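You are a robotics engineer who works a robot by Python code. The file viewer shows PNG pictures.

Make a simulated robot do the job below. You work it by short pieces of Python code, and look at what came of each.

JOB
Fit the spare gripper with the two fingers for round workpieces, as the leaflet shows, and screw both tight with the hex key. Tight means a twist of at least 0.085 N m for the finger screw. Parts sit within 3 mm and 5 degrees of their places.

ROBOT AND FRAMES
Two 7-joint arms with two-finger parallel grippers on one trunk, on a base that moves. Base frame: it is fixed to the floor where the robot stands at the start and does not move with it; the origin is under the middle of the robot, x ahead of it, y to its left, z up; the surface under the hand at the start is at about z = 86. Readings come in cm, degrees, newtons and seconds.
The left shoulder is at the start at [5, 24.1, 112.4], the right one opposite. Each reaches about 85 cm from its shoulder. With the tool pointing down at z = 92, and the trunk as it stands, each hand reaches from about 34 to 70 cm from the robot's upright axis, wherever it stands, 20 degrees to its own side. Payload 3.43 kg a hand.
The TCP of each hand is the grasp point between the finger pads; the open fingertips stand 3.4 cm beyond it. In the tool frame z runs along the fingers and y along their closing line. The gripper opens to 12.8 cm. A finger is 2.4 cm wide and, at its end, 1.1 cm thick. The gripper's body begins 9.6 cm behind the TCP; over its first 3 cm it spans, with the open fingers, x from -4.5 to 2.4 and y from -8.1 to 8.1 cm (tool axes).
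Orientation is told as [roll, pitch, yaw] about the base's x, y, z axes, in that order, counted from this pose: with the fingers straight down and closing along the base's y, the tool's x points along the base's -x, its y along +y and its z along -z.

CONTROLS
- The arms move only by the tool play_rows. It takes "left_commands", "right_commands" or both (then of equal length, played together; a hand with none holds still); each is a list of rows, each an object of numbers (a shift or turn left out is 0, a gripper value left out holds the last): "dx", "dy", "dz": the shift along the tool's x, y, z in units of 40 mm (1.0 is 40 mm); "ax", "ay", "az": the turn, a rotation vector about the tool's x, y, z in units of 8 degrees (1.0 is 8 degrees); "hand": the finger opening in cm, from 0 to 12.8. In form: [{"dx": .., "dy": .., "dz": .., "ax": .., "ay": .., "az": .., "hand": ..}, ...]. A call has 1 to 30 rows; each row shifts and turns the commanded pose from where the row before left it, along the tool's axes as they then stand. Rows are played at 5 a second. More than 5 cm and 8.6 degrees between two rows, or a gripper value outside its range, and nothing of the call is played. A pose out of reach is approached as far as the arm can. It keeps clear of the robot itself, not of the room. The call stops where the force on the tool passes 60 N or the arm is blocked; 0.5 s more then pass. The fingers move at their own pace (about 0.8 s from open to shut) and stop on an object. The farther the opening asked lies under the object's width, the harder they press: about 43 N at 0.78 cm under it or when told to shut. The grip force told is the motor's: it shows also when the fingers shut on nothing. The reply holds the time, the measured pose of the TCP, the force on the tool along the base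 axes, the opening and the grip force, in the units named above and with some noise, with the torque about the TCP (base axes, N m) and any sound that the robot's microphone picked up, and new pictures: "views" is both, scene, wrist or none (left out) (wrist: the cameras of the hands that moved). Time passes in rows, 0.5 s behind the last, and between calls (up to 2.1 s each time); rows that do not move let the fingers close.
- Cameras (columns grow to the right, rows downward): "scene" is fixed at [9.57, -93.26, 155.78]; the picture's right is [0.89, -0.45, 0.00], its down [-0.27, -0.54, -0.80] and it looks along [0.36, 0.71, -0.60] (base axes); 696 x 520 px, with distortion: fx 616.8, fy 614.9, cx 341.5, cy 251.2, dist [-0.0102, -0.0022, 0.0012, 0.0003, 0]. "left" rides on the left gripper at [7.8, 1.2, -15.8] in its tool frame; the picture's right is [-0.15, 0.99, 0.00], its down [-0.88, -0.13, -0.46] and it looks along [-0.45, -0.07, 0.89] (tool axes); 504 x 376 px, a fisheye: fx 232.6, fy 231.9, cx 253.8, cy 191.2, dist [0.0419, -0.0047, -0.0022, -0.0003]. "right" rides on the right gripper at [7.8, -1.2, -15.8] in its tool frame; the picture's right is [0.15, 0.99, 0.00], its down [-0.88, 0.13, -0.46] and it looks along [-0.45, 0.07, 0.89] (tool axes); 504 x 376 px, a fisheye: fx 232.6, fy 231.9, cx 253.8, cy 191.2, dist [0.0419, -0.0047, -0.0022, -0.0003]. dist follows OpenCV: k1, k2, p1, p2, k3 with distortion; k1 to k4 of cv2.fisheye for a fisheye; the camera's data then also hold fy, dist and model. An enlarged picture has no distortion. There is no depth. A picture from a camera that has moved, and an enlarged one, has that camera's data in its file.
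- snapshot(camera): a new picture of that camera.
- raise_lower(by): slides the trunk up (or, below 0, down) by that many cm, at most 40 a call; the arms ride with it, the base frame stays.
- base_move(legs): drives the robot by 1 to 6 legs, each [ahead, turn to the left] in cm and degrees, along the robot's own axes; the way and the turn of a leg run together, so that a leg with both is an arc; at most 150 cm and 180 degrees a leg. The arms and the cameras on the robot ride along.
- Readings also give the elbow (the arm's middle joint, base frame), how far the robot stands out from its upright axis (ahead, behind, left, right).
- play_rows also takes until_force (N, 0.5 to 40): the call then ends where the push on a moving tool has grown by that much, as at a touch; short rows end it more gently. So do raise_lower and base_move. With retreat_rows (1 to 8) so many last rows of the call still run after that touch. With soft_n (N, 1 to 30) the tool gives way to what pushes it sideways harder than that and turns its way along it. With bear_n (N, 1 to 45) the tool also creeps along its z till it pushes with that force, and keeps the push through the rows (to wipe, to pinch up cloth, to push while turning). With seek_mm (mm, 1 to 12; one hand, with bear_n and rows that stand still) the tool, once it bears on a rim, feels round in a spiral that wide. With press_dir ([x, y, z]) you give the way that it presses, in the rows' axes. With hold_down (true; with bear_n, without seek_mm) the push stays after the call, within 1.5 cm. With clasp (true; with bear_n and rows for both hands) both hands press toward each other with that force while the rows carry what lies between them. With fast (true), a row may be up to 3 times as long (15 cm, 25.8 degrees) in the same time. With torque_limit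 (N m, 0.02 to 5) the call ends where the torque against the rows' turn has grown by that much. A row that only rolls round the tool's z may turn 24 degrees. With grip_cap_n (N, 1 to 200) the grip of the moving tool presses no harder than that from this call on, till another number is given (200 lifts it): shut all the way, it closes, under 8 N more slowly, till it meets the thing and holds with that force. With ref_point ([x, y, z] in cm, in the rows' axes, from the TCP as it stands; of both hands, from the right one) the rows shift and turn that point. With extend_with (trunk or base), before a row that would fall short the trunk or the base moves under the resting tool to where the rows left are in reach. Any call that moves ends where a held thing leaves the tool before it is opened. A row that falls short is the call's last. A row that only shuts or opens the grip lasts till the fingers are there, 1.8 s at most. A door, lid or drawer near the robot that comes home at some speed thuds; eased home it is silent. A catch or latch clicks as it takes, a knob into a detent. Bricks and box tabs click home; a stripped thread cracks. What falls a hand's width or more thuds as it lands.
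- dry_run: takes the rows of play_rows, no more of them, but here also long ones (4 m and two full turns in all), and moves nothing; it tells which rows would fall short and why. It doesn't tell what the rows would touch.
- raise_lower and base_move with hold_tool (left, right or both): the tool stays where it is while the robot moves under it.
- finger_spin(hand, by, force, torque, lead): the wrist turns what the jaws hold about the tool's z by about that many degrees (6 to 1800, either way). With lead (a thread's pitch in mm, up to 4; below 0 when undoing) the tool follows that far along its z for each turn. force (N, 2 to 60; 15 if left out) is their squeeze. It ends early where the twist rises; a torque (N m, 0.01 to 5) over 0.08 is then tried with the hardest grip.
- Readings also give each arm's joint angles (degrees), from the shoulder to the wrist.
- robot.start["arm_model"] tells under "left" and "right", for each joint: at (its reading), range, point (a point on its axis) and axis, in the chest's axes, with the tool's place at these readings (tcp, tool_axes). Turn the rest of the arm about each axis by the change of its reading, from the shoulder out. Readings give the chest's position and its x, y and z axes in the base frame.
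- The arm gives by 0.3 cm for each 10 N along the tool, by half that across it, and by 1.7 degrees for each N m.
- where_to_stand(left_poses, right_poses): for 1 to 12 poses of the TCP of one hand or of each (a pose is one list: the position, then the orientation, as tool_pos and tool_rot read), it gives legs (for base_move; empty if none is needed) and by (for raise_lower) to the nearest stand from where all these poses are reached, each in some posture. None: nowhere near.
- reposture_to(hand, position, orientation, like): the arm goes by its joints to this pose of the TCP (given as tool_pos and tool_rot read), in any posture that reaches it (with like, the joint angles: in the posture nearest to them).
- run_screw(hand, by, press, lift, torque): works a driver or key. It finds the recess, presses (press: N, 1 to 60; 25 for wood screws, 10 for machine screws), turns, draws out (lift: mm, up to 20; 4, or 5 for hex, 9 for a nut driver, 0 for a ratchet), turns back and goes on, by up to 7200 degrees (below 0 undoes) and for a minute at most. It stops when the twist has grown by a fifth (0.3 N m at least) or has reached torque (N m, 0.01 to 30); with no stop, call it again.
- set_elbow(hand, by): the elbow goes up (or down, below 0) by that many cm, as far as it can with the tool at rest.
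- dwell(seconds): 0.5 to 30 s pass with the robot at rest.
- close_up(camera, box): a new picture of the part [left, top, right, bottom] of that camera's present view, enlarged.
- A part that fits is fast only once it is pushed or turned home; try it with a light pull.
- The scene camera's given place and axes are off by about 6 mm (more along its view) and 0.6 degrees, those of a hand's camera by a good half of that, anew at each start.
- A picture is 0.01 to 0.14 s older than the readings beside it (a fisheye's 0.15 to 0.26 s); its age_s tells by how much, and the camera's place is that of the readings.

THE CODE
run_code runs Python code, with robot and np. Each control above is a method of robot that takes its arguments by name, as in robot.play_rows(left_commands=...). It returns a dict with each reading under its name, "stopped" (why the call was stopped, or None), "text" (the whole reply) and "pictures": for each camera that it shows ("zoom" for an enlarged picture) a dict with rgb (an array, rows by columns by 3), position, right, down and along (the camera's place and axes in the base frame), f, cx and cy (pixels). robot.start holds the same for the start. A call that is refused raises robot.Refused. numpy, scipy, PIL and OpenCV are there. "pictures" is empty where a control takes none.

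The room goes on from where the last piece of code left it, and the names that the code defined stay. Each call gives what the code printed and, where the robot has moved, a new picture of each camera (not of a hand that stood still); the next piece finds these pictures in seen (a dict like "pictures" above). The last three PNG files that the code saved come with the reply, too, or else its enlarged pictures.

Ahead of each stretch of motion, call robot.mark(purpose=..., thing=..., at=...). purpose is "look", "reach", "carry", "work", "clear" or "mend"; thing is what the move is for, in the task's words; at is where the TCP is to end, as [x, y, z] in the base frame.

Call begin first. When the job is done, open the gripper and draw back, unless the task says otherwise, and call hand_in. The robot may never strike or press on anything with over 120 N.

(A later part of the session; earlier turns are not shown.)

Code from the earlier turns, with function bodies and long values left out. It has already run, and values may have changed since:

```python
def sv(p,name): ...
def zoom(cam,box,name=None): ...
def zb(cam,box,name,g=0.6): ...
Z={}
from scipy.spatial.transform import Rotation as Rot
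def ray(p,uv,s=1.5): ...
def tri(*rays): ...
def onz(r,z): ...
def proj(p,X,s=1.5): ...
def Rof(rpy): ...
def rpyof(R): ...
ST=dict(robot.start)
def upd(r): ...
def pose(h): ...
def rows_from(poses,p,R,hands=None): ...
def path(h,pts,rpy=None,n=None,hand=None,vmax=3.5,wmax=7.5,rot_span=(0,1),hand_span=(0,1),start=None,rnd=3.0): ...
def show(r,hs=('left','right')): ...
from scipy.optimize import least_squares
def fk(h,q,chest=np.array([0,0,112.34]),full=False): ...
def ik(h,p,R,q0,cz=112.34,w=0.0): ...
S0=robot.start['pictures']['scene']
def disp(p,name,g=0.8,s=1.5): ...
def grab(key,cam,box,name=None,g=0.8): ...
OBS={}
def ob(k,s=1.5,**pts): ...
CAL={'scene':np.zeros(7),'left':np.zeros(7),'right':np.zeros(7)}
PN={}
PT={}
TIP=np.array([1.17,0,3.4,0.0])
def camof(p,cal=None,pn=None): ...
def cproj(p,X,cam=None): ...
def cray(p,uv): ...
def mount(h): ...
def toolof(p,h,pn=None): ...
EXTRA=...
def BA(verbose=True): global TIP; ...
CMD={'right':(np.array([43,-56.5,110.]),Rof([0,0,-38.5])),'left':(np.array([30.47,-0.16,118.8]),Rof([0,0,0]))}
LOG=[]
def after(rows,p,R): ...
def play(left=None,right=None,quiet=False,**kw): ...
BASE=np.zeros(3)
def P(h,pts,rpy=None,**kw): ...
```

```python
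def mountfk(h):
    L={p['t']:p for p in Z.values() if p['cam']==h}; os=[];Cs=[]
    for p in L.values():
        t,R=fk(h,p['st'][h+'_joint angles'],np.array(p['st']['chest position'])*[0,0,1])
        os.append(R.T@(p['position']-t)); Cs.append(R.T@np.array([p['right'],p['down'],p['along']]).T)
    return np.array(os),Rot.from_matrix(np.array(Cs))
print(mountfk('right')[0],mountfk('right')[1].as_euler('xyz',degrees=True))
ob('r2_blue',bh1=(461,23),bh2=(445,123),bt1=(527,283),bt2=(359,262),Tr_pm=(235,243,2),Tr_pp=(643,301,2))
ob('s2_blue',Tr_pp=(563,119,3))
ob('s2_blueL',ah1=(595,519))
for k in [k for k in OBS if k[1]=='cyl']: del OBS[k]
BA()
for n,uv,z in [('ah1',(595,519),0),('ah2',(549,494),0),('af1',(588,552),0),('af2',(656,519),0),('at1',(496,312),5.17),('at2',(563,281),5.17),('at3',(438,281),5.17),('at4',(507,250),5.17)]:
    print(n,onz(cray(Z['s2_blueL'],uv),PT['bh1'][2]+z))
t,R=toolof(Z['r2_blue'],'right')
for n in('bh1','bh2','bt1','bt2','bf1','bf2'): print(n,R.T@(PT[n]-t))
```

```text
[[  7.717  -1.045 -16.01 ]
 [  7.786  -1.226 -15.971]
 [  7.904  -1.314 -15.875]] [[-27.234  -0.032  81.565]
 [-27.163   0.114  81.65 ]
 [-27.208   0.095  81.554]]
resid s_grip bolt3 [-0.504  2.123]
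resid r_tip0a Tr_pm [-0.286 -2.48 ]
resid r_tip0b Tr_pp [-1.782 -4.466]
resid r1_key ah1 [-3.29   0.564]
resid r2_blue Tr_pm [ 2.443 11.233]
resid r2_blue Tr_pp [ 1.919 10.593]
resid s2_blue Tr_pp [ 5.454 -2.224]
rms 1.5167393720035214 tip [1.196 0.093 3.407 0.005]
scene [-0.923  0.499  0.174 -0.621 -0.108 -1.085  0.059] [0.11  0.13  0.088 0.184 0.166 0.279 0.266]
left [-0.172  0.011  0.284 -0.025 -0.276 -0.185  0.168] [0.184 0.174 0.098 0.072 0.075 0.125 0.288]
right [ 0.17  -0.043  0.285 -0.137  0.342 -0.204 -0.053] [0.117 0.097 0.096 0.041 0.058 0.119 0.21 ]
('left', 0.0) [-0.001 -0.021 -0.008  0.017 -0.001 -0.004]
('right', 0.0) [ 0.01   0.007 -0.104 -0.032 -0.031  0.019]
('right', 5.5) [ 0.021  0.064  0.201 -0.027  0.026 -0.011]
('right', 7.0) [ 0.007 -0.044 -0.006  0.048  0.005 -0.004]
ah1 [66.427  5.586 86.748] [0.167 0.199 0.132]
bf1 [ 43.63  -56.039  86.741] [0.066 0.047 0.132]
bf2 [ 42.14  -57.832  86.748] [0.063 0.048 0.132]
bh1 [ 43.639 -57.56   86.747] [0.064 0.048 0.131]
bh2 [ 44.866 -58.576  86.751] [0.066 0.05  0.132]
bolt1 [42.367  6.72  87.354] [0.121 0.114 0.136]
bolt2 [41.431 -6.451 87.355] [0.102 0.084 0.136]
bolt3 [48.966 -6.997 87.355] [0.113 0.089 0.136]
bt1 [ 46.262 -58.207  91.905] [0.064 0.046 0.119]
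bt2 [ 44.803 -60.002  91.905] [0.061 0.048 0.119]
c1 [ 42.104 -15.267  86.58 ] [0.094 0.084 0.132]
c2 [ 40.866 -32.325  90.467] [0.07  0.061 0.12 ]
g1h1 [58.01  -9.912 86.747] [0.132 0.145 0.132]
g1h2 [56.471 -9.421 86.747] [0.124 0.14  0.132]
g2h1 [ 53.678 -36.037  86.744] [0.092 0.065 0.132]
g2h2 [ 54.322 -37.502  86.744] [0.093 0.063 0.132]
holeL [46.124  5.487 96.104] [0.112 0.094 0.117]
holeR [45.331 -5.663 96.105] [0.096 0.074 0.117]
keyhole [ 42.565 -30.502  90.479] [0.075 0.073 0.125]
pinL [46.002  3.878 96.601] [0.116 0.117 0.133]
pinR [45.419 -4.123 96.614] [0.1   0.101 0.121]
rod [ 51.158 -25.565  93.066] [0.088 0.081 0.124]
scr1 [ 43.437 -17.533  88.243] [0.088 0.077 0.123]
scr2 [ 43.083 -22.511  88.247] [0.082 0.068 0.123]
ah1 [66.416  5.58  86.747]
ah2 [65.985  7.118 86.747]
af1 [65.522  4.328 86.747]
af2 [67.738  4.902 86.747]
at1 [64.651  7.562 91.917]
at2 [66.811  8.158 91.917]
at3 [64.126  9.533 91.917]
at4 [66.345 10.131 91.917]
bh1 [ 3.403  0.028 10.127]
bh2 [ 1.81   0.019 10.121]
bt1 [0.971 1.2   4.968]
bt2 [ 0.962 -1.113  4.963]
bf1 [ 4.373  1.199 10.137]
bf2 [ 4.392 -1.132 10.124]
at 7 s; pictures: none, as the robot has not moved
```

```python
M0={'right':(np.array([7.8,-1.2,-15.8]),Rot.from_euler('xyz',[-27.1,0,81.55],degrees=True).as_matrix()),
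    'left':(np.array([7.8,1.2,-15.8]),Rot.from_euler('xyz',[-27.1,0,98.45],degrees=True).as_matrix())}
print(mount('left')[1].as_euler('xyz',degrees=True))
_H={}
def hand0(st,h):
    key=(h,tuple(st[h+'_tool_pos']),tuple(st[h+'_tool_rot']))
    if key not in _H:
        t=np.array(st[h+'_tool_pos'],float);R=Rof(st[h+'_tool_rot'])
        Ca=np.array(st['chest axes']).T; a,T=fk(h,st[h+'_joint angles'],np.zeros(3)); 
        Ca=Rot.from_matrix(Ca).as_matrix()
        a=Ca@a+np.array(st['chest position']); T=Ca@T
        _H[key]=(t,R,a,T)
    t,R,a,T=_H[key]
    return 0.6*t+0.4*a,Rot.from_matrix(np.array([R,T])).mean().as_matrix()
def toolof(p,h,pn=None):
    t,R=hand0(p['st'],h)
    n=(PN if pn is None else pn).get((h,p['t']))
    if n is not None: t=t+n[3:]; R=Rot.from_rotvec(np.radians(n[:3])).as_matrix()@R
    return t,R
def camof(p,cal=None,pn=None):
    c=(cal or CAL)[p['cam']]
    if p['cam']=='scene':
        C=np.array([p['right'],p['down'],p['along']],float).T; o=np.array(p['position'],float)
    else:
        t,R=toolof(p,p['cam'],pn); o=t+R@M0[p['cam']][0]; C=R@M0[p['cam']][1]
    return o+C@c[3:6],C@Rot.from_rotvec(np.radians(c[:3])).as_matrix(),p['f']*(1+c[6]/100)
PN.clear(); BA()
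t,R=toolof(Z['r2_blue'],'right'); print(t,rpyof(R))
for n in('bh1','bh2','bt1','bt2','bf1','bf2'): print(n,R.T@(PT[n]-t))
```

```text
[[-27.188  -0.084  98.248]]
resid s_grip bolt2 [0.654 2.05 ]
resid s_grip bolt3 [-0.381  2.215]
resid r1_key ah1 [-2.797  0.625]
rms 0.7039990063704017 tip [1.176 0.109 3.411 0.006]
scene [-0.93   0.381  0.009 -0.377 -0.095 -1.078 -0.002] [0.104 0.117 0.078 0.17  0.16  0.265 0.262]
left [-0.115  0.03   0.005 -0.056 -0.122 -0.077  0.176] [0.161 0.164 0.091 0.068 0.069 0.111 0.288]
right [-0.006  0.045  0.122 -0.153  0.375 -0.386  0.05 ] [0.106 0.09  0.077 0.037 0.051 0.108 0.208]
('left', 0.0) [-0.006 -0.009  0.014  0.01   0.002 -0.008]
('right', 0.0) [-0.022 -0.048 -0.098  0.003 -0.055  0.018]
('right', 5.5) [ 0.053  0.017  0.132 -0.001  0.022  0.015]
('right', 7.0) [ 0.006  0.011 -0.006 -0.01   0.023 -0.027]
ah1 [66.376  5.64  86.726] [0.142 0.186 0.111]
bf1 [ 43.784 -56.084  86.718] [0.052 0.042 0.11 ]
bf2 [ 42.298 -57.882  86.726] [0.049 0.042 0.11 ]
bh1 [ 43.799 -57.605  86.725] [0.05  0.041 0.11 ]
bh2 [ 45.032 -58.619  86.729] [0.051 0.043 0.11 ]
bolt1 [42.303  6.712 87.298] [0.104 0.106 0.123]
bolt2 [41.412 -6.476 87.299] [0.088 0.079 0.123]
bolt3 [48.962 -6.982 87.299] [0.098 0.084 0.123]
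bt1 [ 46.423 -58.24   91.892] [0.049 0.039 0.1  ]
bt2 [ 44.967 -60.045  91.892] [0.047 0.041 0.1  ]
c1 [ 42.112 -15.303  86.541] [0.08  0.08  0.118]
c2 [ 40.922 -32.382  90.449] [0.059 0.059 0.105]
g1h1 [58.005 -9.898 86.725] [0.112 0.135 0.111]
g1h2 [56.463 -9.412 86.725] [0.104 0.13  0.111]
g2h1 [ 53.769 -36.04   86.722] [0.075 0.061 0.11 ]
g2h2 [ 54.419 -37.503  86.723] [0.076 0.059 0.11 ]
holeL [46.056  5.497 96.068] [0.096 0.087 0.107]
holeR [45.298 -5.668 96.068] [0.082 0.069 0.107]
keyhole [ 42.617 -30.548  90.459] [0.064 0.071 0.111]
pinL [45.943  3.883 96.559] [0.102 0.112 0.125]
pinR [45.39  -4.119 96.571] [0.088 0.097 0.112]
rod [ 51.193 -25.579  93.057] [0.076 0.078 0.112]
scr1 [ 43.449 -17.573  88.218] [0.075 0.074 0.109]
scr2 [ 43.113 -22.554  88.223] [0.07  0.066 0.108]
[ 46.164 -59.698  96.82 ] [ -0.012   0.164 -39.25 ]
bh1 [ 3.127  0.126 10.104]
bh2 [ 1.53   0.121 10.095]
bt1 [0.708 1.293 4.93 ]
bt2 [ 0.693 -1.026  4.93 ]
bf1 [ 4.101  1.295 10.114]
bf2 [ 4.114 -1.038 10.106]
at 7 s; pictures: none, as the robot has not moved
```

```python
p0,Rc=CMD['right']
tg=p0+Rc@np.array([-0.03,0.13,0])+[0,0,-5.45]
rows=P('right',[tg],n=5)+[{'hand':0.0}]
r=play(right=rows,grip_cap_n=35)
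grab('r3_blue','right',[205,90,315,200],'a.png')
grab('s3_blue','scene',[410,385,526,472],'b.png')
```

```text
t 9.7 stopped: None
right tool_pos=[46.39, -59.56, 91.61] tool_rot=[0.1, 0.1, -39.3] contact_force=[0.3, -0.3, -0.2] wrist_torque=[-0.02, -0.03, -0.02] width=2.33 grasp_force=33.9 joint angles=[114.1, 68.6, -121.8, 61.3, -78.0, 86.2, -150.9] elbow=[17.07, -52.47, 116.72]
chest [0.06, 0.02, 112.38] []
right cmd [ 46.306 -59.519  91.55 ] [  0.    0.  -39.5] fk [ 46.333 -59.509  91.487] [  0.025   0.064 -39.208]
EXTRA ["right joints allow a turn about the tool's z of: [320.0, -20.0]"]
at 10 s; pictures: scene, right, a.png, b.png
```

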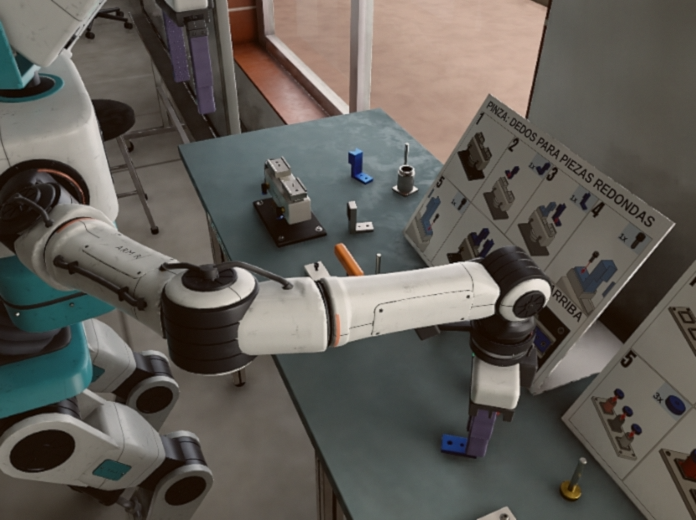

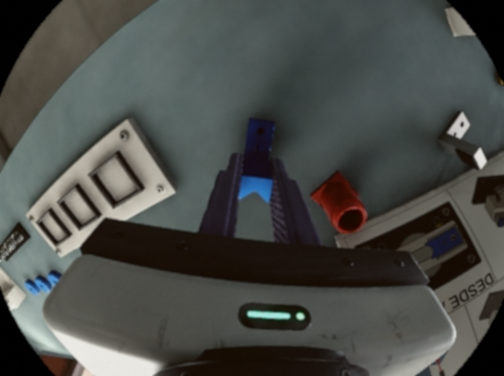

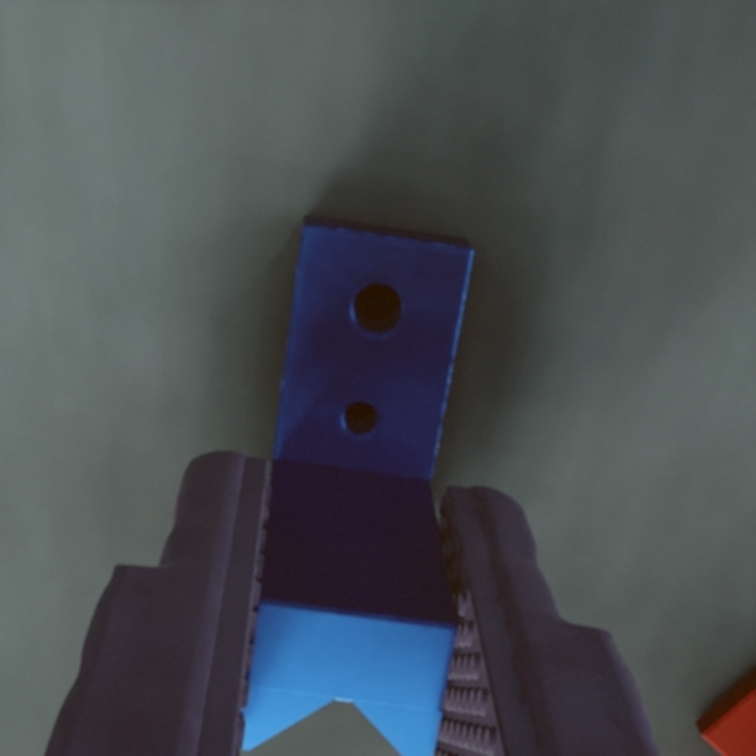

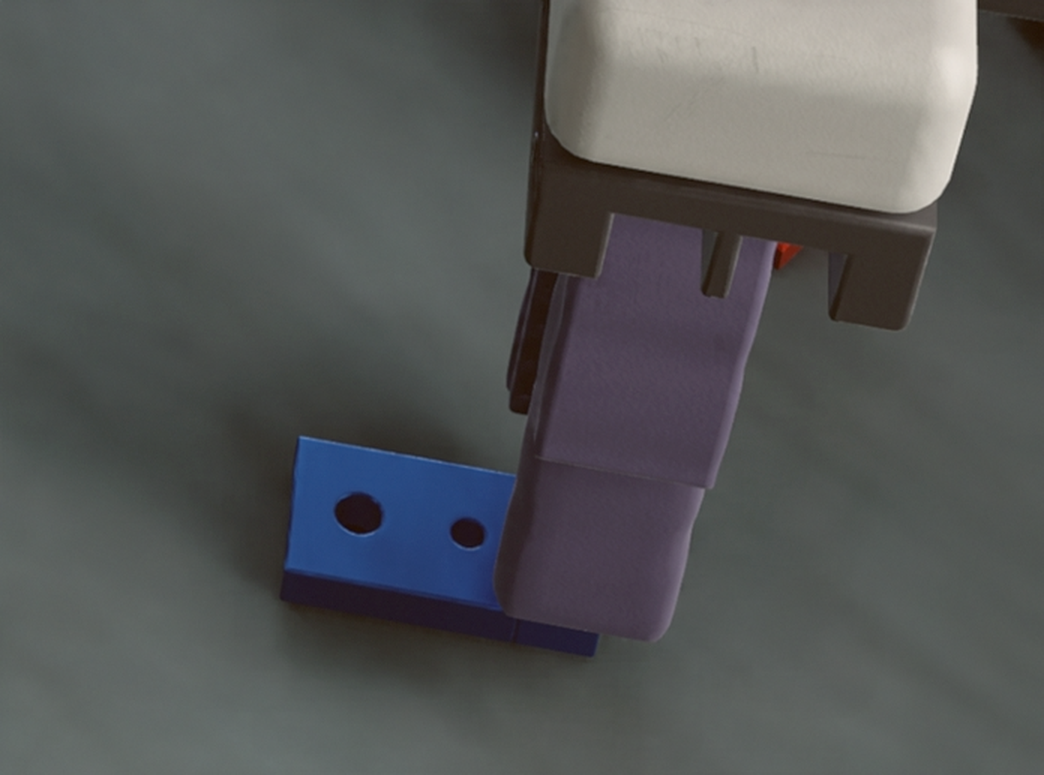

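```python
ob('r3_blue',Bh1=(376,308),Bh2=(359,417),Bf1=(474,249),Bf2=(303,224),Bt1=(455,627),Bt2=(261,602))
ob('s3_blue',Bh1=(358,513),Bh2=(467.5,533),Bf1=(301,437),Bf2=(286,568))
EXTRA.append(lambda P:[(P[n][2]-P['bh1'][2])/.015 for n in('Bh1','Bh2','Bf1','Bf2')])
BA(['Bh1','Bh2','Bf1','Bf2','holeL','holeR'])
t,R=toolof(Z['r3_blue'],'right')
for n in('Bh1','Bh2','Bf1','Bf2'): print(n,R.T@(PT[n]-t))
p=grab('tmp1','left',[130,10,370,170],'a.png',0.6)
q=grab('tmp2','scene',[0,260,400,520],'b.png',0.6)
```

```text
resid s_grip bolt2 [0.612 2.089]
resid s_grip bolt3 [-0.34   2.338]
resid r_blue bt2 [-2.034  0.619]
resid r1_key ah1 [-2.937  0.621]
rms 0.7121204892136315 tip [1.176 0.105 3.409 0.007]
scene [-0.886  0.395 -0.056 -0.38  -0.042 -0.987 -0.007] [0.101 0.115 0.073 0.169 0.157 0.26  0.261]
left [-0.173  0.014 -0.006 -0.05  -0.144 -0.066  0.168] [0.162 0.163 0.092 0.068 0.069 0.11  0.286]
right [-0.083  0.086  0.118 -0.17   0.343 -0.362  0.026] [0.102 0.088 0.077 0.036 0.05  0.105 0.206]
('left', 0.0) [-0.009 -0.011  0.016  0.011  0.002 -0.007]
('right', 0.0) [-0.044 -0.054 -0.094  0.006 -0.067  0.021]
('right', 5.5) [0.076 0.006 0.135 0.012 0.035 0.023]
('right', 7.0) [ 0.013  0.004 -0.008  0.024  0.045 -0.012]
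('right', 9.7) [-0.005  0.007  0.002 -0.065 -0.023 -0.026]
Bh1 [ 43.845 -57.563  86.771] [0.047 0.036 0.107]
Bh2 [ 45.083 -58.571  86.768] [0.049 0.038 0.107]
Bf1 [ 43.856 -56.026  86.753] [0.048 0.037 0.107]
Bf2 [ 42.351 -57.854  86.771] [0.045 0.036 0.106]
holeL [46.069  5.488 96.088] [0.096 0.086 0.105]
holeR [45.315 -5.676 96.089] [0.081 0.069 0.105]
Bh1 [ 3.174 -0.032  4.769]
Bh2 [ 1.578 -0.03   4.769]
Bf1 [4.138 1.165 4.789]
Bf2 [ 4.148 -1.203  4.769]
at 10 s; pictures: a.png, b.png
```

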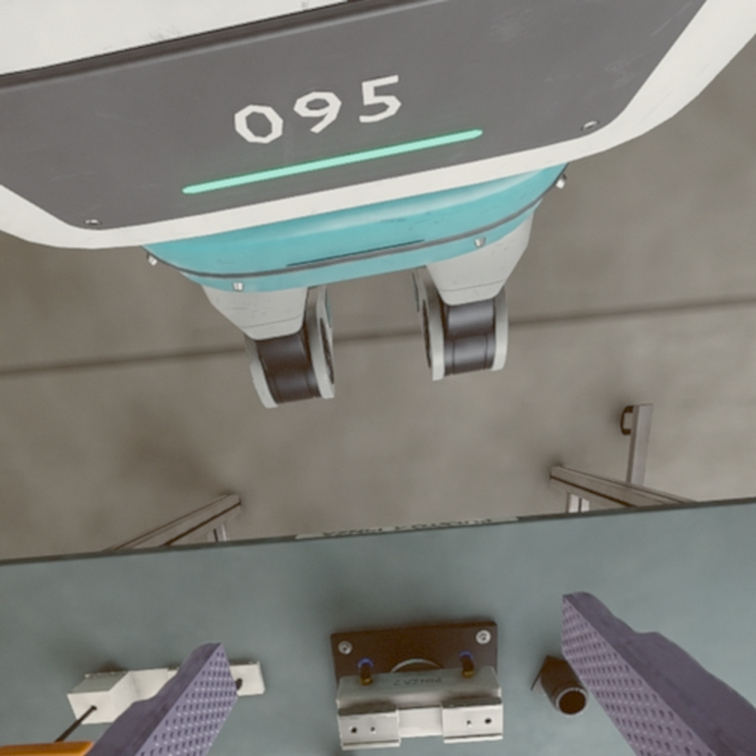

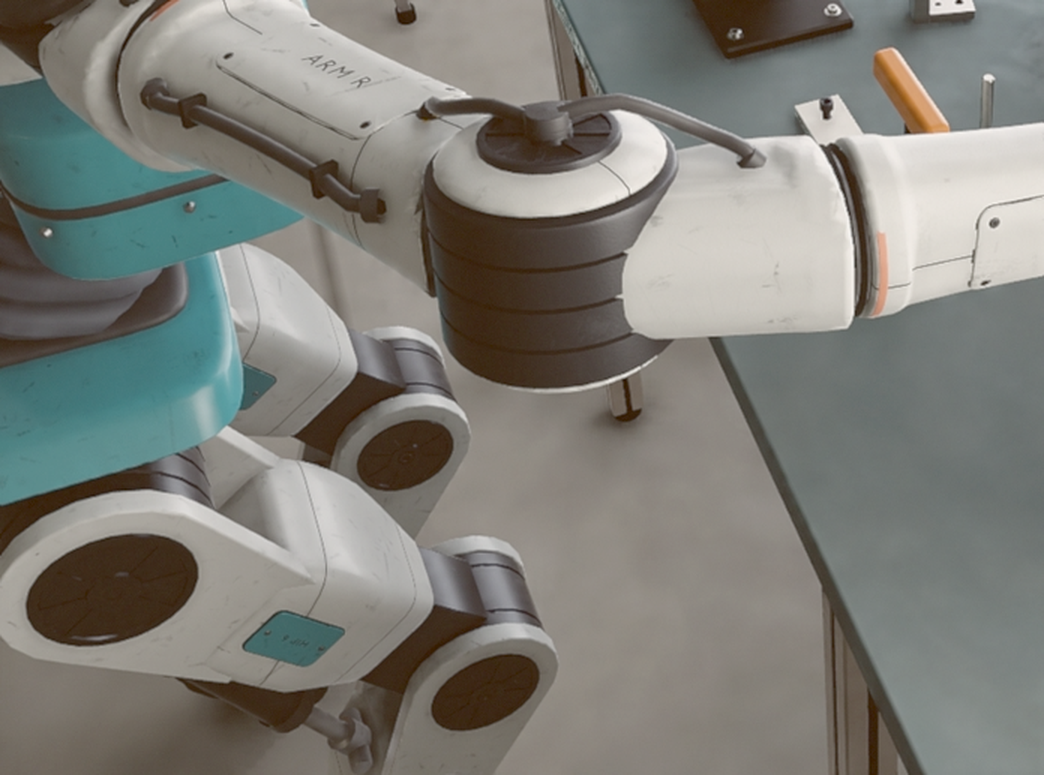

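```python
for h,t,q0 in [('left',[65.5-7,8.6,91.5,0,0,105.4],[110,20,-100,50,-70,90,-50]),('left',[65.5-7,8.6,105,0,0,105.4],[110,20,-100,50,-70,90,-50]),('left',[45.5-7,-2.5,101.6,0,0,86],[110,20,-100,50,-70,90,-50]),
   ('right',[43.4-7,-17.6,91,0,0,-94],[113,45,-110,112,-76,81,-24]),('right',[46-7,5.5,112,0,0,-94],[113,45,-110,112,-76,81,-24]),('right',[46-7,5.5,101,0,0,-94],[113,45,-110,112,-76,81,-24]),('right',[42.6-7,-30.5,101,0,0,-94],[113,45,-110,112,-76,81,-24])]:
    q,e,m=ik(h,np.array(t[:3]),Rof(t[3:]),np.array(q0,float)); print(h,t,q.round(),round(e,2),round(m))
robot.mark(purpose='carry',thing='finger for round workpieces (first)',at=[45.85,2.3,101.7])
r=play(right=P('right',[[46.3,-59.5,99],[39,-47,110]],[0,0,-55],rot_span=(0.2,1)))
r=upd(robot.base_move(legs=[[7,0]])); print(r['text'])
```

```text
left [58.5, 8.6, 91.5, 0, 0, 105.4] [ 102.   10. -109.   56.  -71.   83.  -32.] 0.0 32
left [58.5, 8.6, 105, 0, 0, 105.4] [ 117.    4. -117.   44.  -54.   93.  -40.] 0.0 22
left [38.5, -2.5, 101.6, 0, 0, 86] [ 124.    8. -104.   94.  -57.   81.  -15.] 0.0 31
right [36.4, -17.6, 91, 0, 0, -94] [ 111.   47. -109.  124.  -80.   80.  -12.] 0.0 20
right [39, 5.5, 112, 0, 0, -94] [ 136.   -0. -105.   75.  -42.   90.  -17.] 0.0 23
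right [39, 5.5, 101, 0, 0, -94] [ 120.    3. -102.   88.  -59.   82.   -6.] 0.0 26
right [35.6, -30.5, 101, 0, 0, -94] [ 136.   68. -119.  121.  -68.   95.  -36.] 0.0 20
t 12.1 stopped: None
right tool_pos=[38.94, -46.98, 109.88] tool_rot=[-0.2, -0.1, -55.1] contact_force=[0.2, -0.7, -0.1] wrist_torque=[-0.03, 0.03, 0.0] width=2.33 grasp_force=33.4 joint angles=[140.1, 72.3, -113.0, 89.6, -75.5, 115.2, -107.5] elbow=[12.98, -53.17, 120.58]
chest [0.06, 0.02, 112.35] []
right cmd [ 39. -47. 110.] [  0.   0. -55.] fk [ 39.026 -46.89  109.998] [ -0.191  -0.162 -55.04 ]
EXTRA ["right joints allow a turn about the tool's z of: [280.0, -60.0]"]
time: 13.4
left_tool_pos: [37.61, -0.1, 118.75]
left_tool_rot: [0.0, 0.0, -0.1]
left_contact_force: [0.0, -0.8, 0.0]
left_wrist_torque: [0.02, 0.05, -0.04]
left_width: 12.81
left_grasp_force: 0.0
left_joint angles: [129.4, 11.0, -77.5, 89.3, -49.6, 107.1, -90.9]
left_elbow: [35.45, 28.23, 132.18]
right_tool_pos: [46.08, -46.97, 110.02]
right_tool_rot: [-0.2, -0.1, -55.1]
right_contact_force: [0.8, -0.7, -1.3]
right_wrist_torque: [0.02, 0.0, 0.02]
right_width: 2.33
right_grasp_force: 33.5
right_joint angles: [140.0, 72.4, -113.0, 89.5, -75.5, 115.2, -107.6]
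right_elbow: [19.66, -52.83, 120.64]
trunk travel left (down, up): [-29.5, 10.6]
robot x, y, heading: [6.99, 0.26, 0.2]
stands out: [45.8, 28.0, 34.1, 59.0]
chest position: [7.01, 0.05, 112.42]
chest axes: [[1.0, 0.0, -0.0005], [0.0, 1.0, 0.0001], [0.0005, -0.0001, 1.0]]
at 13 s; pictures: scene, right, left
```

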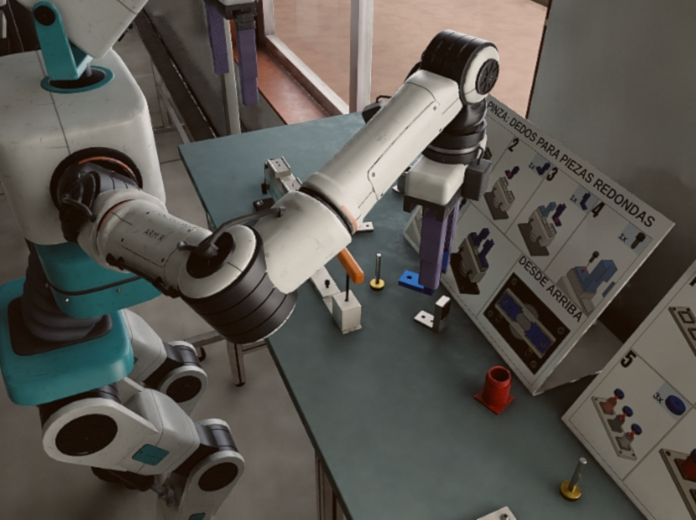

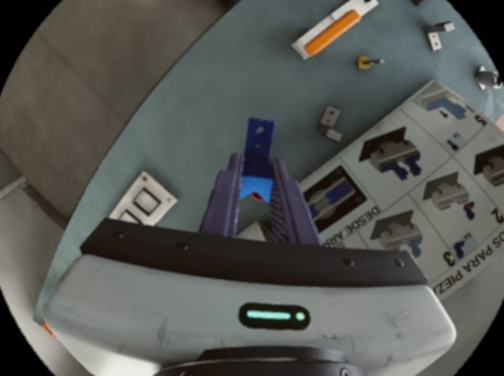

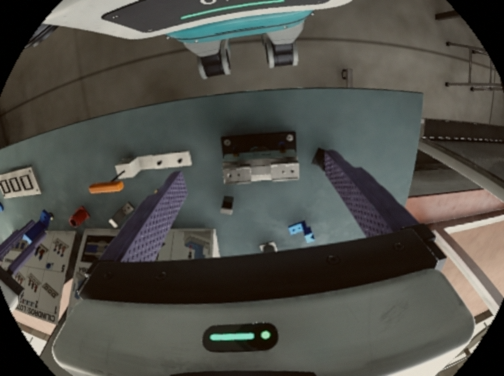

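```python
BASE=np.array([7.01,0.05,0])
for h in('left','right'): CMD[h]=hand0(ST,h)
grab('l4_grip','left',[215,115,305,205],'a.png')
grab('l4_A','left',[255,185,339,269],'b.png')
grab('l4_key','left',[85,115,200,230],'c.png')
grab('r4_blue','right',[205,90,315,200]); grab('s4_blue','scene',[360,230,476,317]); grab('r4_key','right',[280,0,390,110])
```

```text
at 13 s; pictures: a.png, b.png, c.png
```

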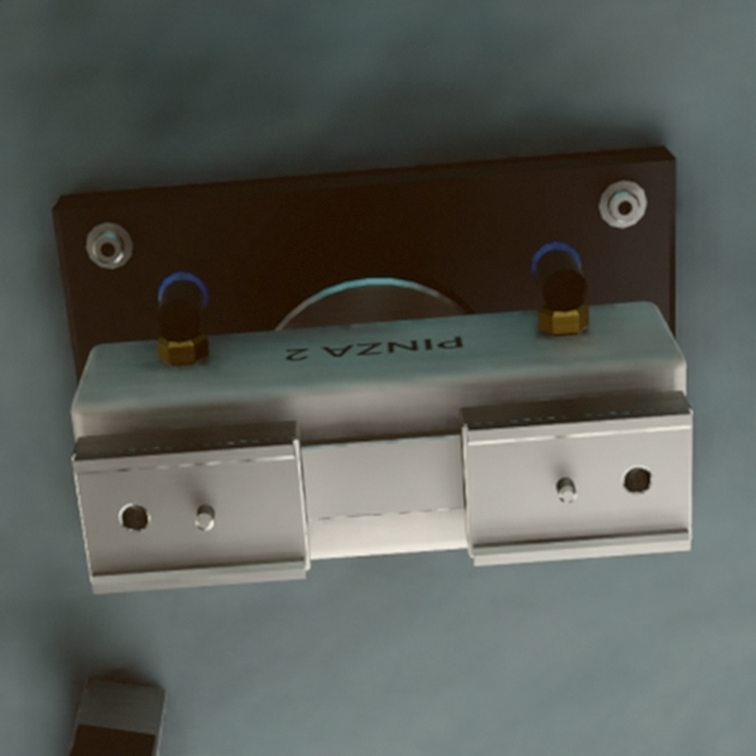

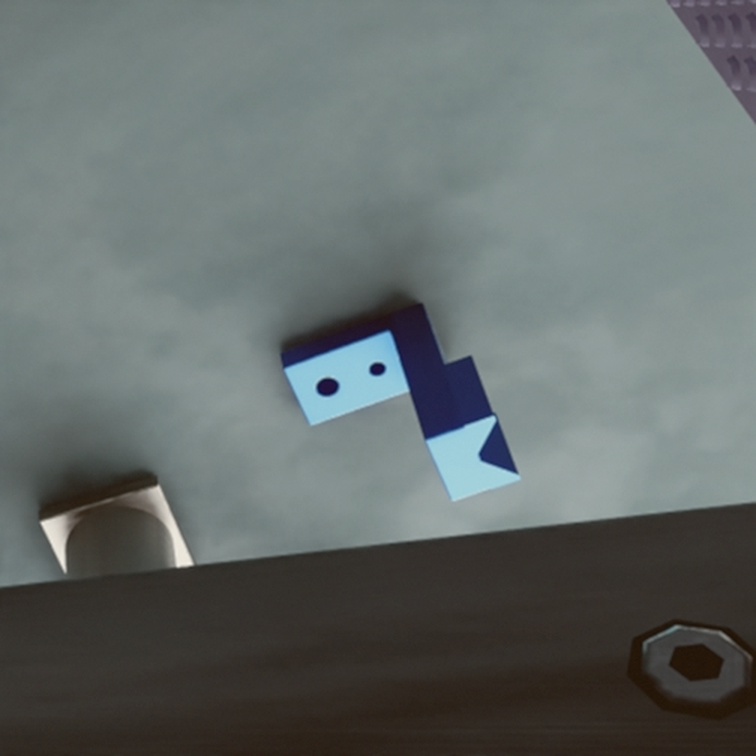

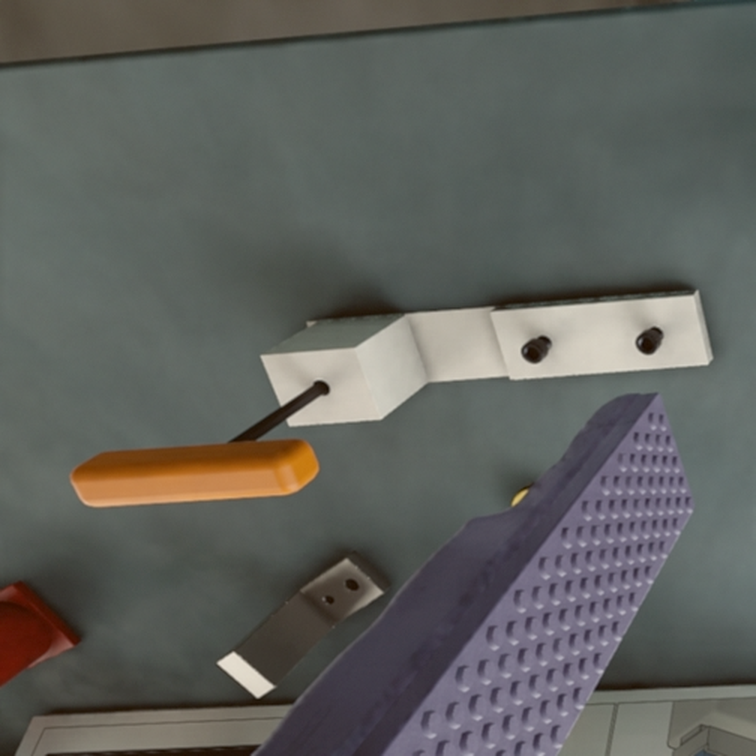

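```python
disp(Z['r4_blue'],'a.png');disp(Z['s4_blue'],'b.png');disp(Z['r4_key'],'c.png')
```

```text
at 13 s; pictures: a.png, b.png, c.png
```

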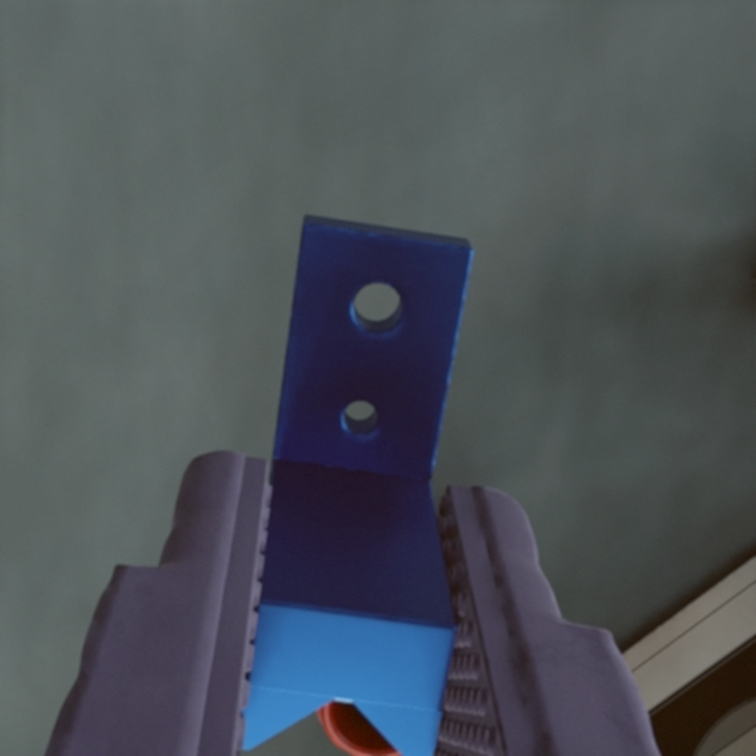

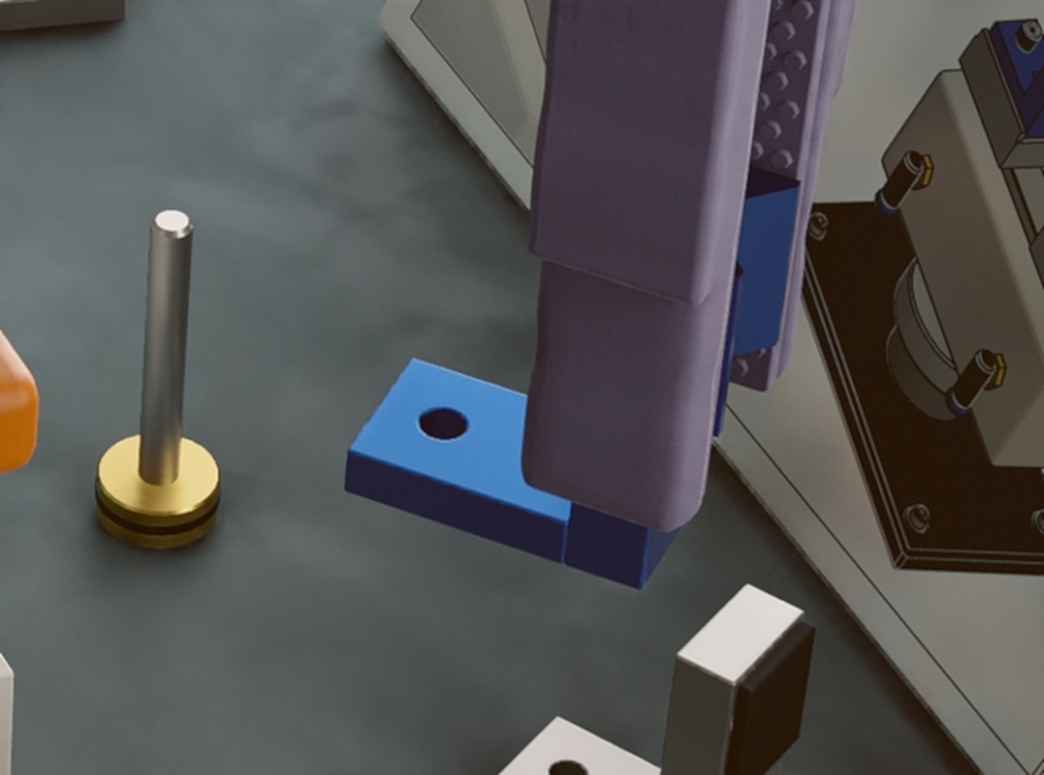

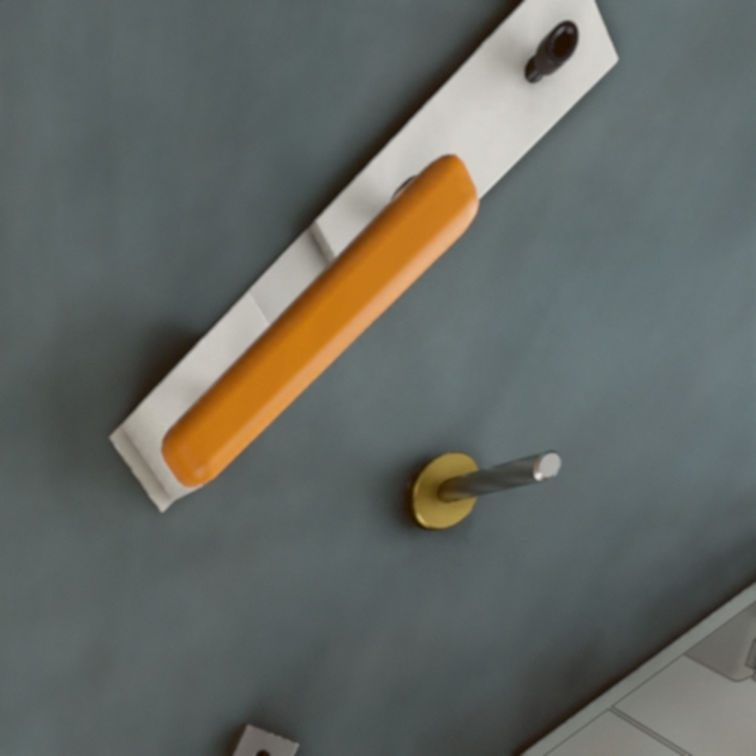

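```python
def BA(verbose=True):
    global TIP
    names=sorted({n for k,n in OBS if not n.startswith('T')})
    def vk(k,n):
        c=Z[k]['cam']
        if n.startswith('H'): return (c,0 if c[0]==n[1] else Z[k]['t'])
        return (c,Z[k]['t'] if c!='scene' else 0)
    names=[n for n in names if len({vk(k,n) for k,m in OBS if m==n})>1]
    HH={'r':'right','l':'left'}
    for n in names:
        if n not in PT:
            rs=[]
            for (k,m),uv in OBS.items():
                if m==n:
                    o,d=cray(Z[k],uv)
                    if n[0]=='H': t,R=toolof(Z[k],HH[n[1]]); o,d=R.T@(o-t),R.T@d
                    rs.append((o,d))
            PT[n]=tri(*rs)[0]
    pk=sorted({(Z[k]['cam'],Z[k]['t']) for k,n in OBS if Z[k]['cam']!='scene'}|{(HH[n[1]],Z[k]['t']) for k,n in OBS if n[0] in 'HT'})
    cams=['scene','left','right']
    x0=np.r_[np.concatenate([CAL[c] for c in cams]),TIP,np.concatenate([PN.get(k,np.zeros(6)) for k in pk]),np.concatenate([PT[n] for n in names])]
    def un(x):
        cal={c:x[7*i:7*i+7] for i,c in enumerate(cams)}; tip=x[21:25]
        pn={k:x[25+6*i:31+6*i] for i,k in enumerate(pk)}; b=25+6*len(pk)
        return cal,tip,pn,{n:x[b+3*i:b+3*i+3] for i,n in enumerate(names)}
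    byk={}
    for (k,n),uv in OBS.items():
        if n in names or n.startswith('T'): byk.setdefault(k,[]).append((n,uv))
    def f(x):
        cal,tip,pn,P=un(x); res=[]
        for k,L in byk.items():
            p=Z[k]; cam=camof(p,cal,pn); X=[]; tc={}
            for n,uv in L:
                if n[0] in 'TH':
                    h=HH[n[1]]
                    if h not in tc: tc[h]=toolof(p,h,pn)
                    t,R=tc[h]
                    if n[0]=='H': X.append(t+R@P[n]); continue
                    sx=1 if n[3]=='p' else -1; sy=1 if n[4]=='p' else -1
                    X.append(t+R@np.array([sx*tip[0]+tip[3],sy*(p['st'][h+'_width']/2+tip[1]),tip[2]]))
                else: X.append(P[n])
            U=np.array([uv for n,uv in L]); res.append(((cproj(p,np.array(X),cam)-U[:,:2])/U[:,2:]).ravel())
        res+= [cal['scene']/[.5,.5,.5,.6,.6,1.0,.3]]+[cal[h]/[.3,.3,.3,.3,.3,.4,.3] for h in('left','right')]+[(tip-[1.18,0.1,3.4,0])/[.05,.06,.05,.02]]
        res+=[v/[.07,.07,.07,.045,.045,.045] for v in pn.values()]+[np.array(e(P)) for e in EXTRA]
        return np.concatenate(res)
    s=least_squares(f,x0,loss='soft_l1',f_scale=2.0,max_nfev=12,ftol=1e-5)
    cal,TIP,pn,P=un(s.x); CAL.update(cal);PN.update(pn);PT.update(P)
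    sd=un(np.sqrt(np.diag(np.linalg.pinv(s.jac.T@s.jac))))
    i=0
    for k,L in byk.items():
        for n,uv in L:
            if np.abs(s.fun[i:i+2]).max()>2.5: print('resid',k,n,s.fun[i:i+2])
            i+=2
    print('rms',np.sqrt(np.mean(s.fun[:i]**2)),'tip',TIP)
    for c in cams: print(c,CAL[c])
    if verbose:
        for k in pk:
            if k[1]==ST['time']: print(k,PN[k])
        for n in (names if verbose is True else verbose): print(n,PT[n],sd[3][n])
ob('l4_grip',holeL=(637,479.5),holeR=(134.5,516.5),bolt1=(625,208),bolt2=(107,249),pinL=(568,495),pinR=(205,521))
ob('l4_A',ah1=(327.5,386.5),ah2=(377.5,369),af1=(284,369),af2=(310,425),at1=(427,439),at2=(453,501))
ob('s2_blueL',ah2=(549,494),af1=(588,552),af2=(656,519),at1=(496,312),at2=(563,281))
ob('l4_key',c1=(696,292),c2=(261,356),g2h1=(351,584),g2h2=(329,600),scr1=(646,344,1.5),scr2=(532,353,1.5))
ob('r4_key',scr1=(565,39),rod=(549,465))
ob('r4_blue',Hr_h1=(376,309),Hr_f1=(474,249),Hr_f2=(303,224))
ob('s4_blue',Hr_h1=(442.5,424),Hr_f1=(414,359),Hr_f2=(350,450),rod=(172,218),Tr_mp=(768,392,3))
ob('s3_blue',Hr_h1=(358,513),Hr_f1=(301,437),Hr_f2=(286,568))
EXTRA.append(lambda P:[(P[n][2]-P['bh1'][2])/.015 for n in('ah2','af1','af2')]+[(P[n][2]-P['bt1'][2])/.015 for n in('at1','at2')])
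import time; t0=time.time(); BA(); print(time.time()-t0)
```

```text
resid r1_key ah1 [-2.843  0.933]
resid l4_key c1 [0.264 2.692]
rms 0.7173847703395929 tip [1.175 0.111 3.409 0.004]
scene [-0.799  0.477 -0.104 -0.524  0.067 -0.983 -0.137]
left [-0.076 -0.003 -0.017 -0.044 -0.103 -0.093  0.165]
right [-0.167  0.084  0.121 -0.166  0.32  -0.345 -0.103]
('left', 13.4) [-0.082  0.06  -0.008 -0.046 -0.046  0.012]
('right', 13.4) [-0.03  -0.003  0.046  0.033 -0.041 -0.024]
Bf1 [ 43.87  -56.019  86.736] [0.042 0.036 0.078]
Bf2 [ 42.362 -57.848  86.754] [0.041 0.035 0.078]
Bh1 [ 43.859 -57.557  86.754] [0.042 0.035 0.078]
Bh2 [ 45.098 -58.566  86.751] [0.042 0.036 0.078]
Hr_f1 [4.126 1.19  4.847] [0.027 0.02  0.069]
Hr_f2 [ 4.13  -1.195  4.786] [0.027 0.019 0.068]
Hr_h1 [ 3.161 -0.031  4.774] [0.027 0.019 0.068]
af1 [65.668  4.602 86.75 ] [0.103 0.09  0.078]
af2 [67.899  5.215 86.747] [0.108 0.093 0.078]
ah1 [66.55   5.857 86.752] [0.104 0.093 0.078]
ah2 [66.106  7.392 86.75 ] [0.106 0.096 0.078]
at1 [64.768  7.907 91.897] [0.098 0.09  0.075]
at2 [66.981  8.533 91.901] [0.103 0.093 0.075]
bf1 [ 43.846 -56.05   86.74 ] [0.043 0.035 0.078]
bf2 [ 42.357 -57.85   86.747] [0.041 0.035 0.078]
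bh1 [ 43.86  -57.573  86.749] [0.041 0.035 0.077]
bh2 [ 45.094 -58.587  86.752] [0.042 0.036 0.078]
bolt1 [42.381  6.784 87.35 ] [0.08  0.071 0.079]
bolt2 [41.485 -6.415 87.35 ] [0.068 0.052 0.078]
bolt3 [49.044 -6.903 87.35 ] [0.076 0.062 0.079]
bt1 [ 46.476 -58.207  91.901] [0.04  0.034 0.074]
bt2 [ 45.017 -60.012  91.902] [0.039 0.035 0.074]
c1 [ 42.162 -15.252  86.58 ] [0.065 0.052 0.081]
c2 [ 41.003 -32.308  90.43 ] [0.048 0.042 0.078]
g1h1 [58.132 -9.76  86.749] [0.088 0.085 0.079]
g1h2 [56.587 -9.278 86.749] [0.079 0.076 0.079]
g2h1 [ 53.854 -35.986  86.751] [0.058 0.043 0.078]
g2h2 [ 54.515 -37.444  86.75 ] [0.058 0.043 0.078]
holeL [46.084  5.536 96.147] [0.07  0.06  0.072]
holeR [45.329 -5.627 96.146] [0.06  0.047 0.072]
keyhole [ 42.683 -30.491  90.471] [0.053 0.057 0.087]
pinL [45.999  3.951 96.631] [0.07  0.059 0.078]
pinR [45.454 -4.029 96.612] [0.062 0.05  0.074]
rod [ 51.224 -25.571  93.179] [0.056 0.059 0.086]
scr1 [ 43.54  -17.46   88.197] [0.059 0.051 0.079]
scr2 [ 43.202 -22.459  88.2  ] [0.057 0.047 0.079]
5.240823745727539
at 13 s; pictures: none, as the robot has not moved
```

```python
rows=P('left',[[63,8.9,108],[65.69,8.89,97]],[0,0,105.6],hand=5.0,rot_span=(0,0.92),rnd=6)
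d=robot.dry_run(left_commands=rows)['text']; print(len(rows),d)
if 'every row' in d:
    robot.mark(purpose='reach',thing='finger for round workpieces (second)',at=[65.69,8.89,91.5])
    r=play(left=rows)
    grab('l5_A','left',[190,95,310,215],'a.png')
    grab('s5_A','scene',[300,110,416,197],'b.png')
```

```text
21 every row is in reach
t 17.9 stopped: None
left tool_pos=[65.81, 8.72, 97.02] tool_rot=[0.2, -0.1, 105.5] contact_force=[-1.0, -0.1, -0.5] wrist_torque=[-0.04, -0.01, 0.03] width=4.99 grasp_force=0.1 joint angles=[108.9, 7.6, -113.1, 51.9, -62.7, 86.5, -34.9] elbow=[41.71, 26.57, 121.74]
chest [7.01, 0.05, 112.4] []
left cmd [65.69  8.89 97.  ] [  0.    0.  105.6] fk [65.768  8.731 97.107] [  0.082  -0.082 105.521]
EXTRA ["left joints allow a turn about the tool's z of: [140.0, -210.0]"]
at 18 s; pictures: scene, left, a.png, b.png
```

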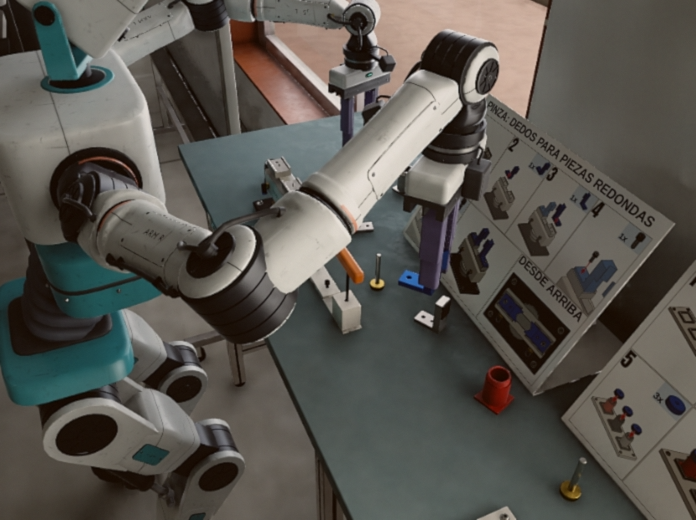

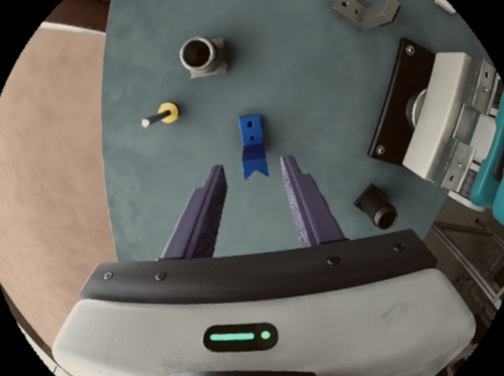

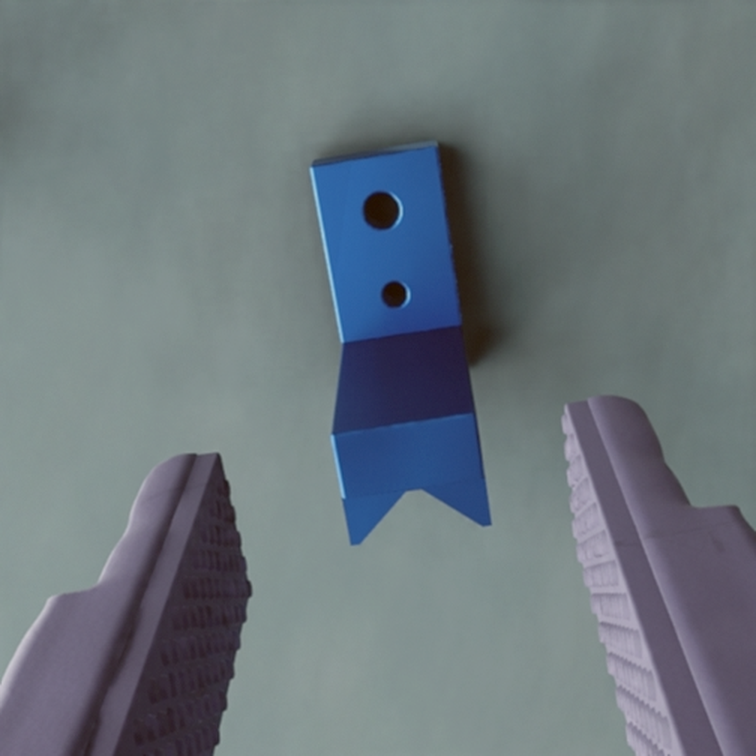

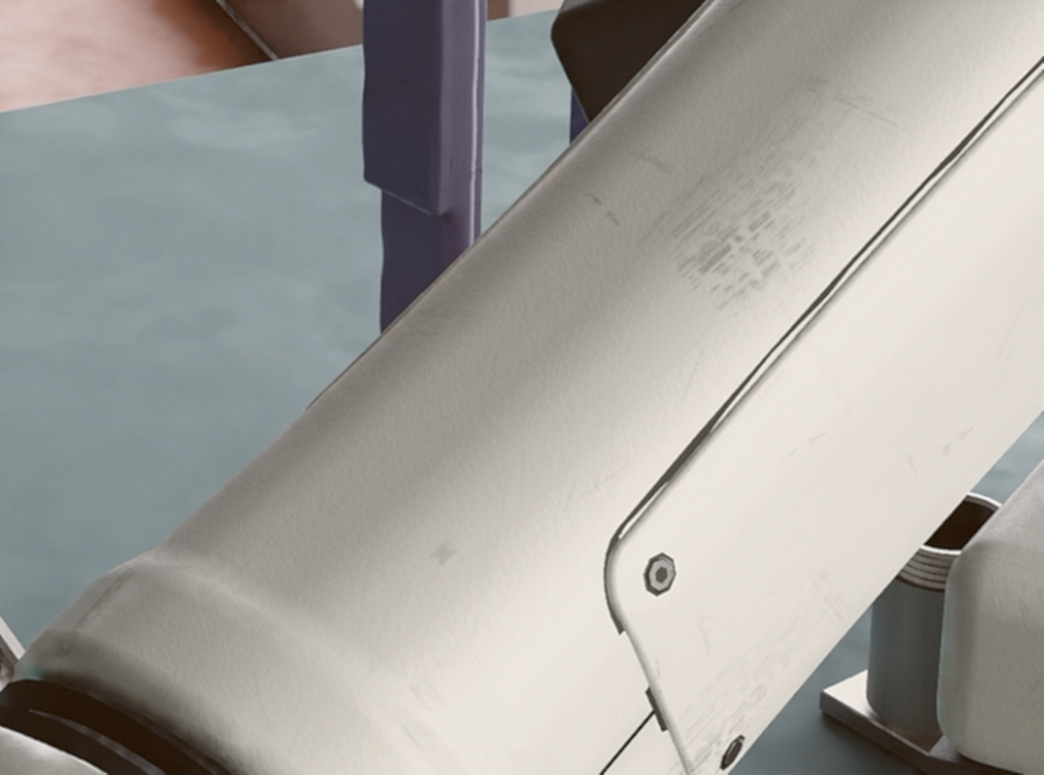

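```python
ob('l5_A',ah1=(382,210.5),ah2=(395.5,294),af1=(438,147),af2=(312,167),at1=(474,413),at2=(332,434),Tl_pm=(219,453,2),Tl_pp=(565,404,2))
grab('l5_grip','left',[365,35,495,165],'a.png')
BA(['ah1','ah2','holeL','holeR'])
t,R=toolof(Z['l5_A'],'left'); print(t,rpyof(R))
for n in('ah1','ah2','at1','at2','af1','af2'): print(n,R.T@(PT[n]-t))
for n in('holeL','holeR','bolt3'): print(n,cproj(Z['l5_grip'],PT[n]))
```

```text
resid r1_key ah1 [-2.928  0.89 ]
resid l4_key c1 [0.266 2.698]
rms 0.710321570363198 tip [ 1.176  0.105  3.41  -0.002]
scene [-0.824  0.466 -0.07  -0.494  0.039 -1.024 -0.062]
left [-0.026 -0.052 -0.006 -0.022 -0.072 -0.091  0.258]
right [-0.14   0.072  0.121 -0.162  0.331 -0.322 -0.1  ]
('left', 17.9) [-0.017 -0.004 -0.002 -0.001  0.027  0.024]
ah1 [66.529  5.808 86.736] [0.044 0.047 0.074]
ah2 [66.087  7.339 86.735] [0.044 0.048 0.074]
holeL [46.094  5.501 96.134] [0.038 0.039 0.069]
holeR [45.336 -5.653 96.133] [0.034 0.033 0.069]
[65.791  8.752 97.077] [  0.144  -0.077 105.508]
ah1 [ 3.048  0.05  10.337]
ah2 [ 1.454  0.067 10.34 ]
at1 [0.619 1.248 5.194]
at2 [ 0.604 -1.071  5.189]
af1 [ 4.021  1.241 10.339]
af2 [ 4.016 -1.098 10.341]
holeL [363.953 775.151]
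holeR [578.857 488.808]
bolt3 [297.118 494.543]
at 18 s; pictures: a.png
```

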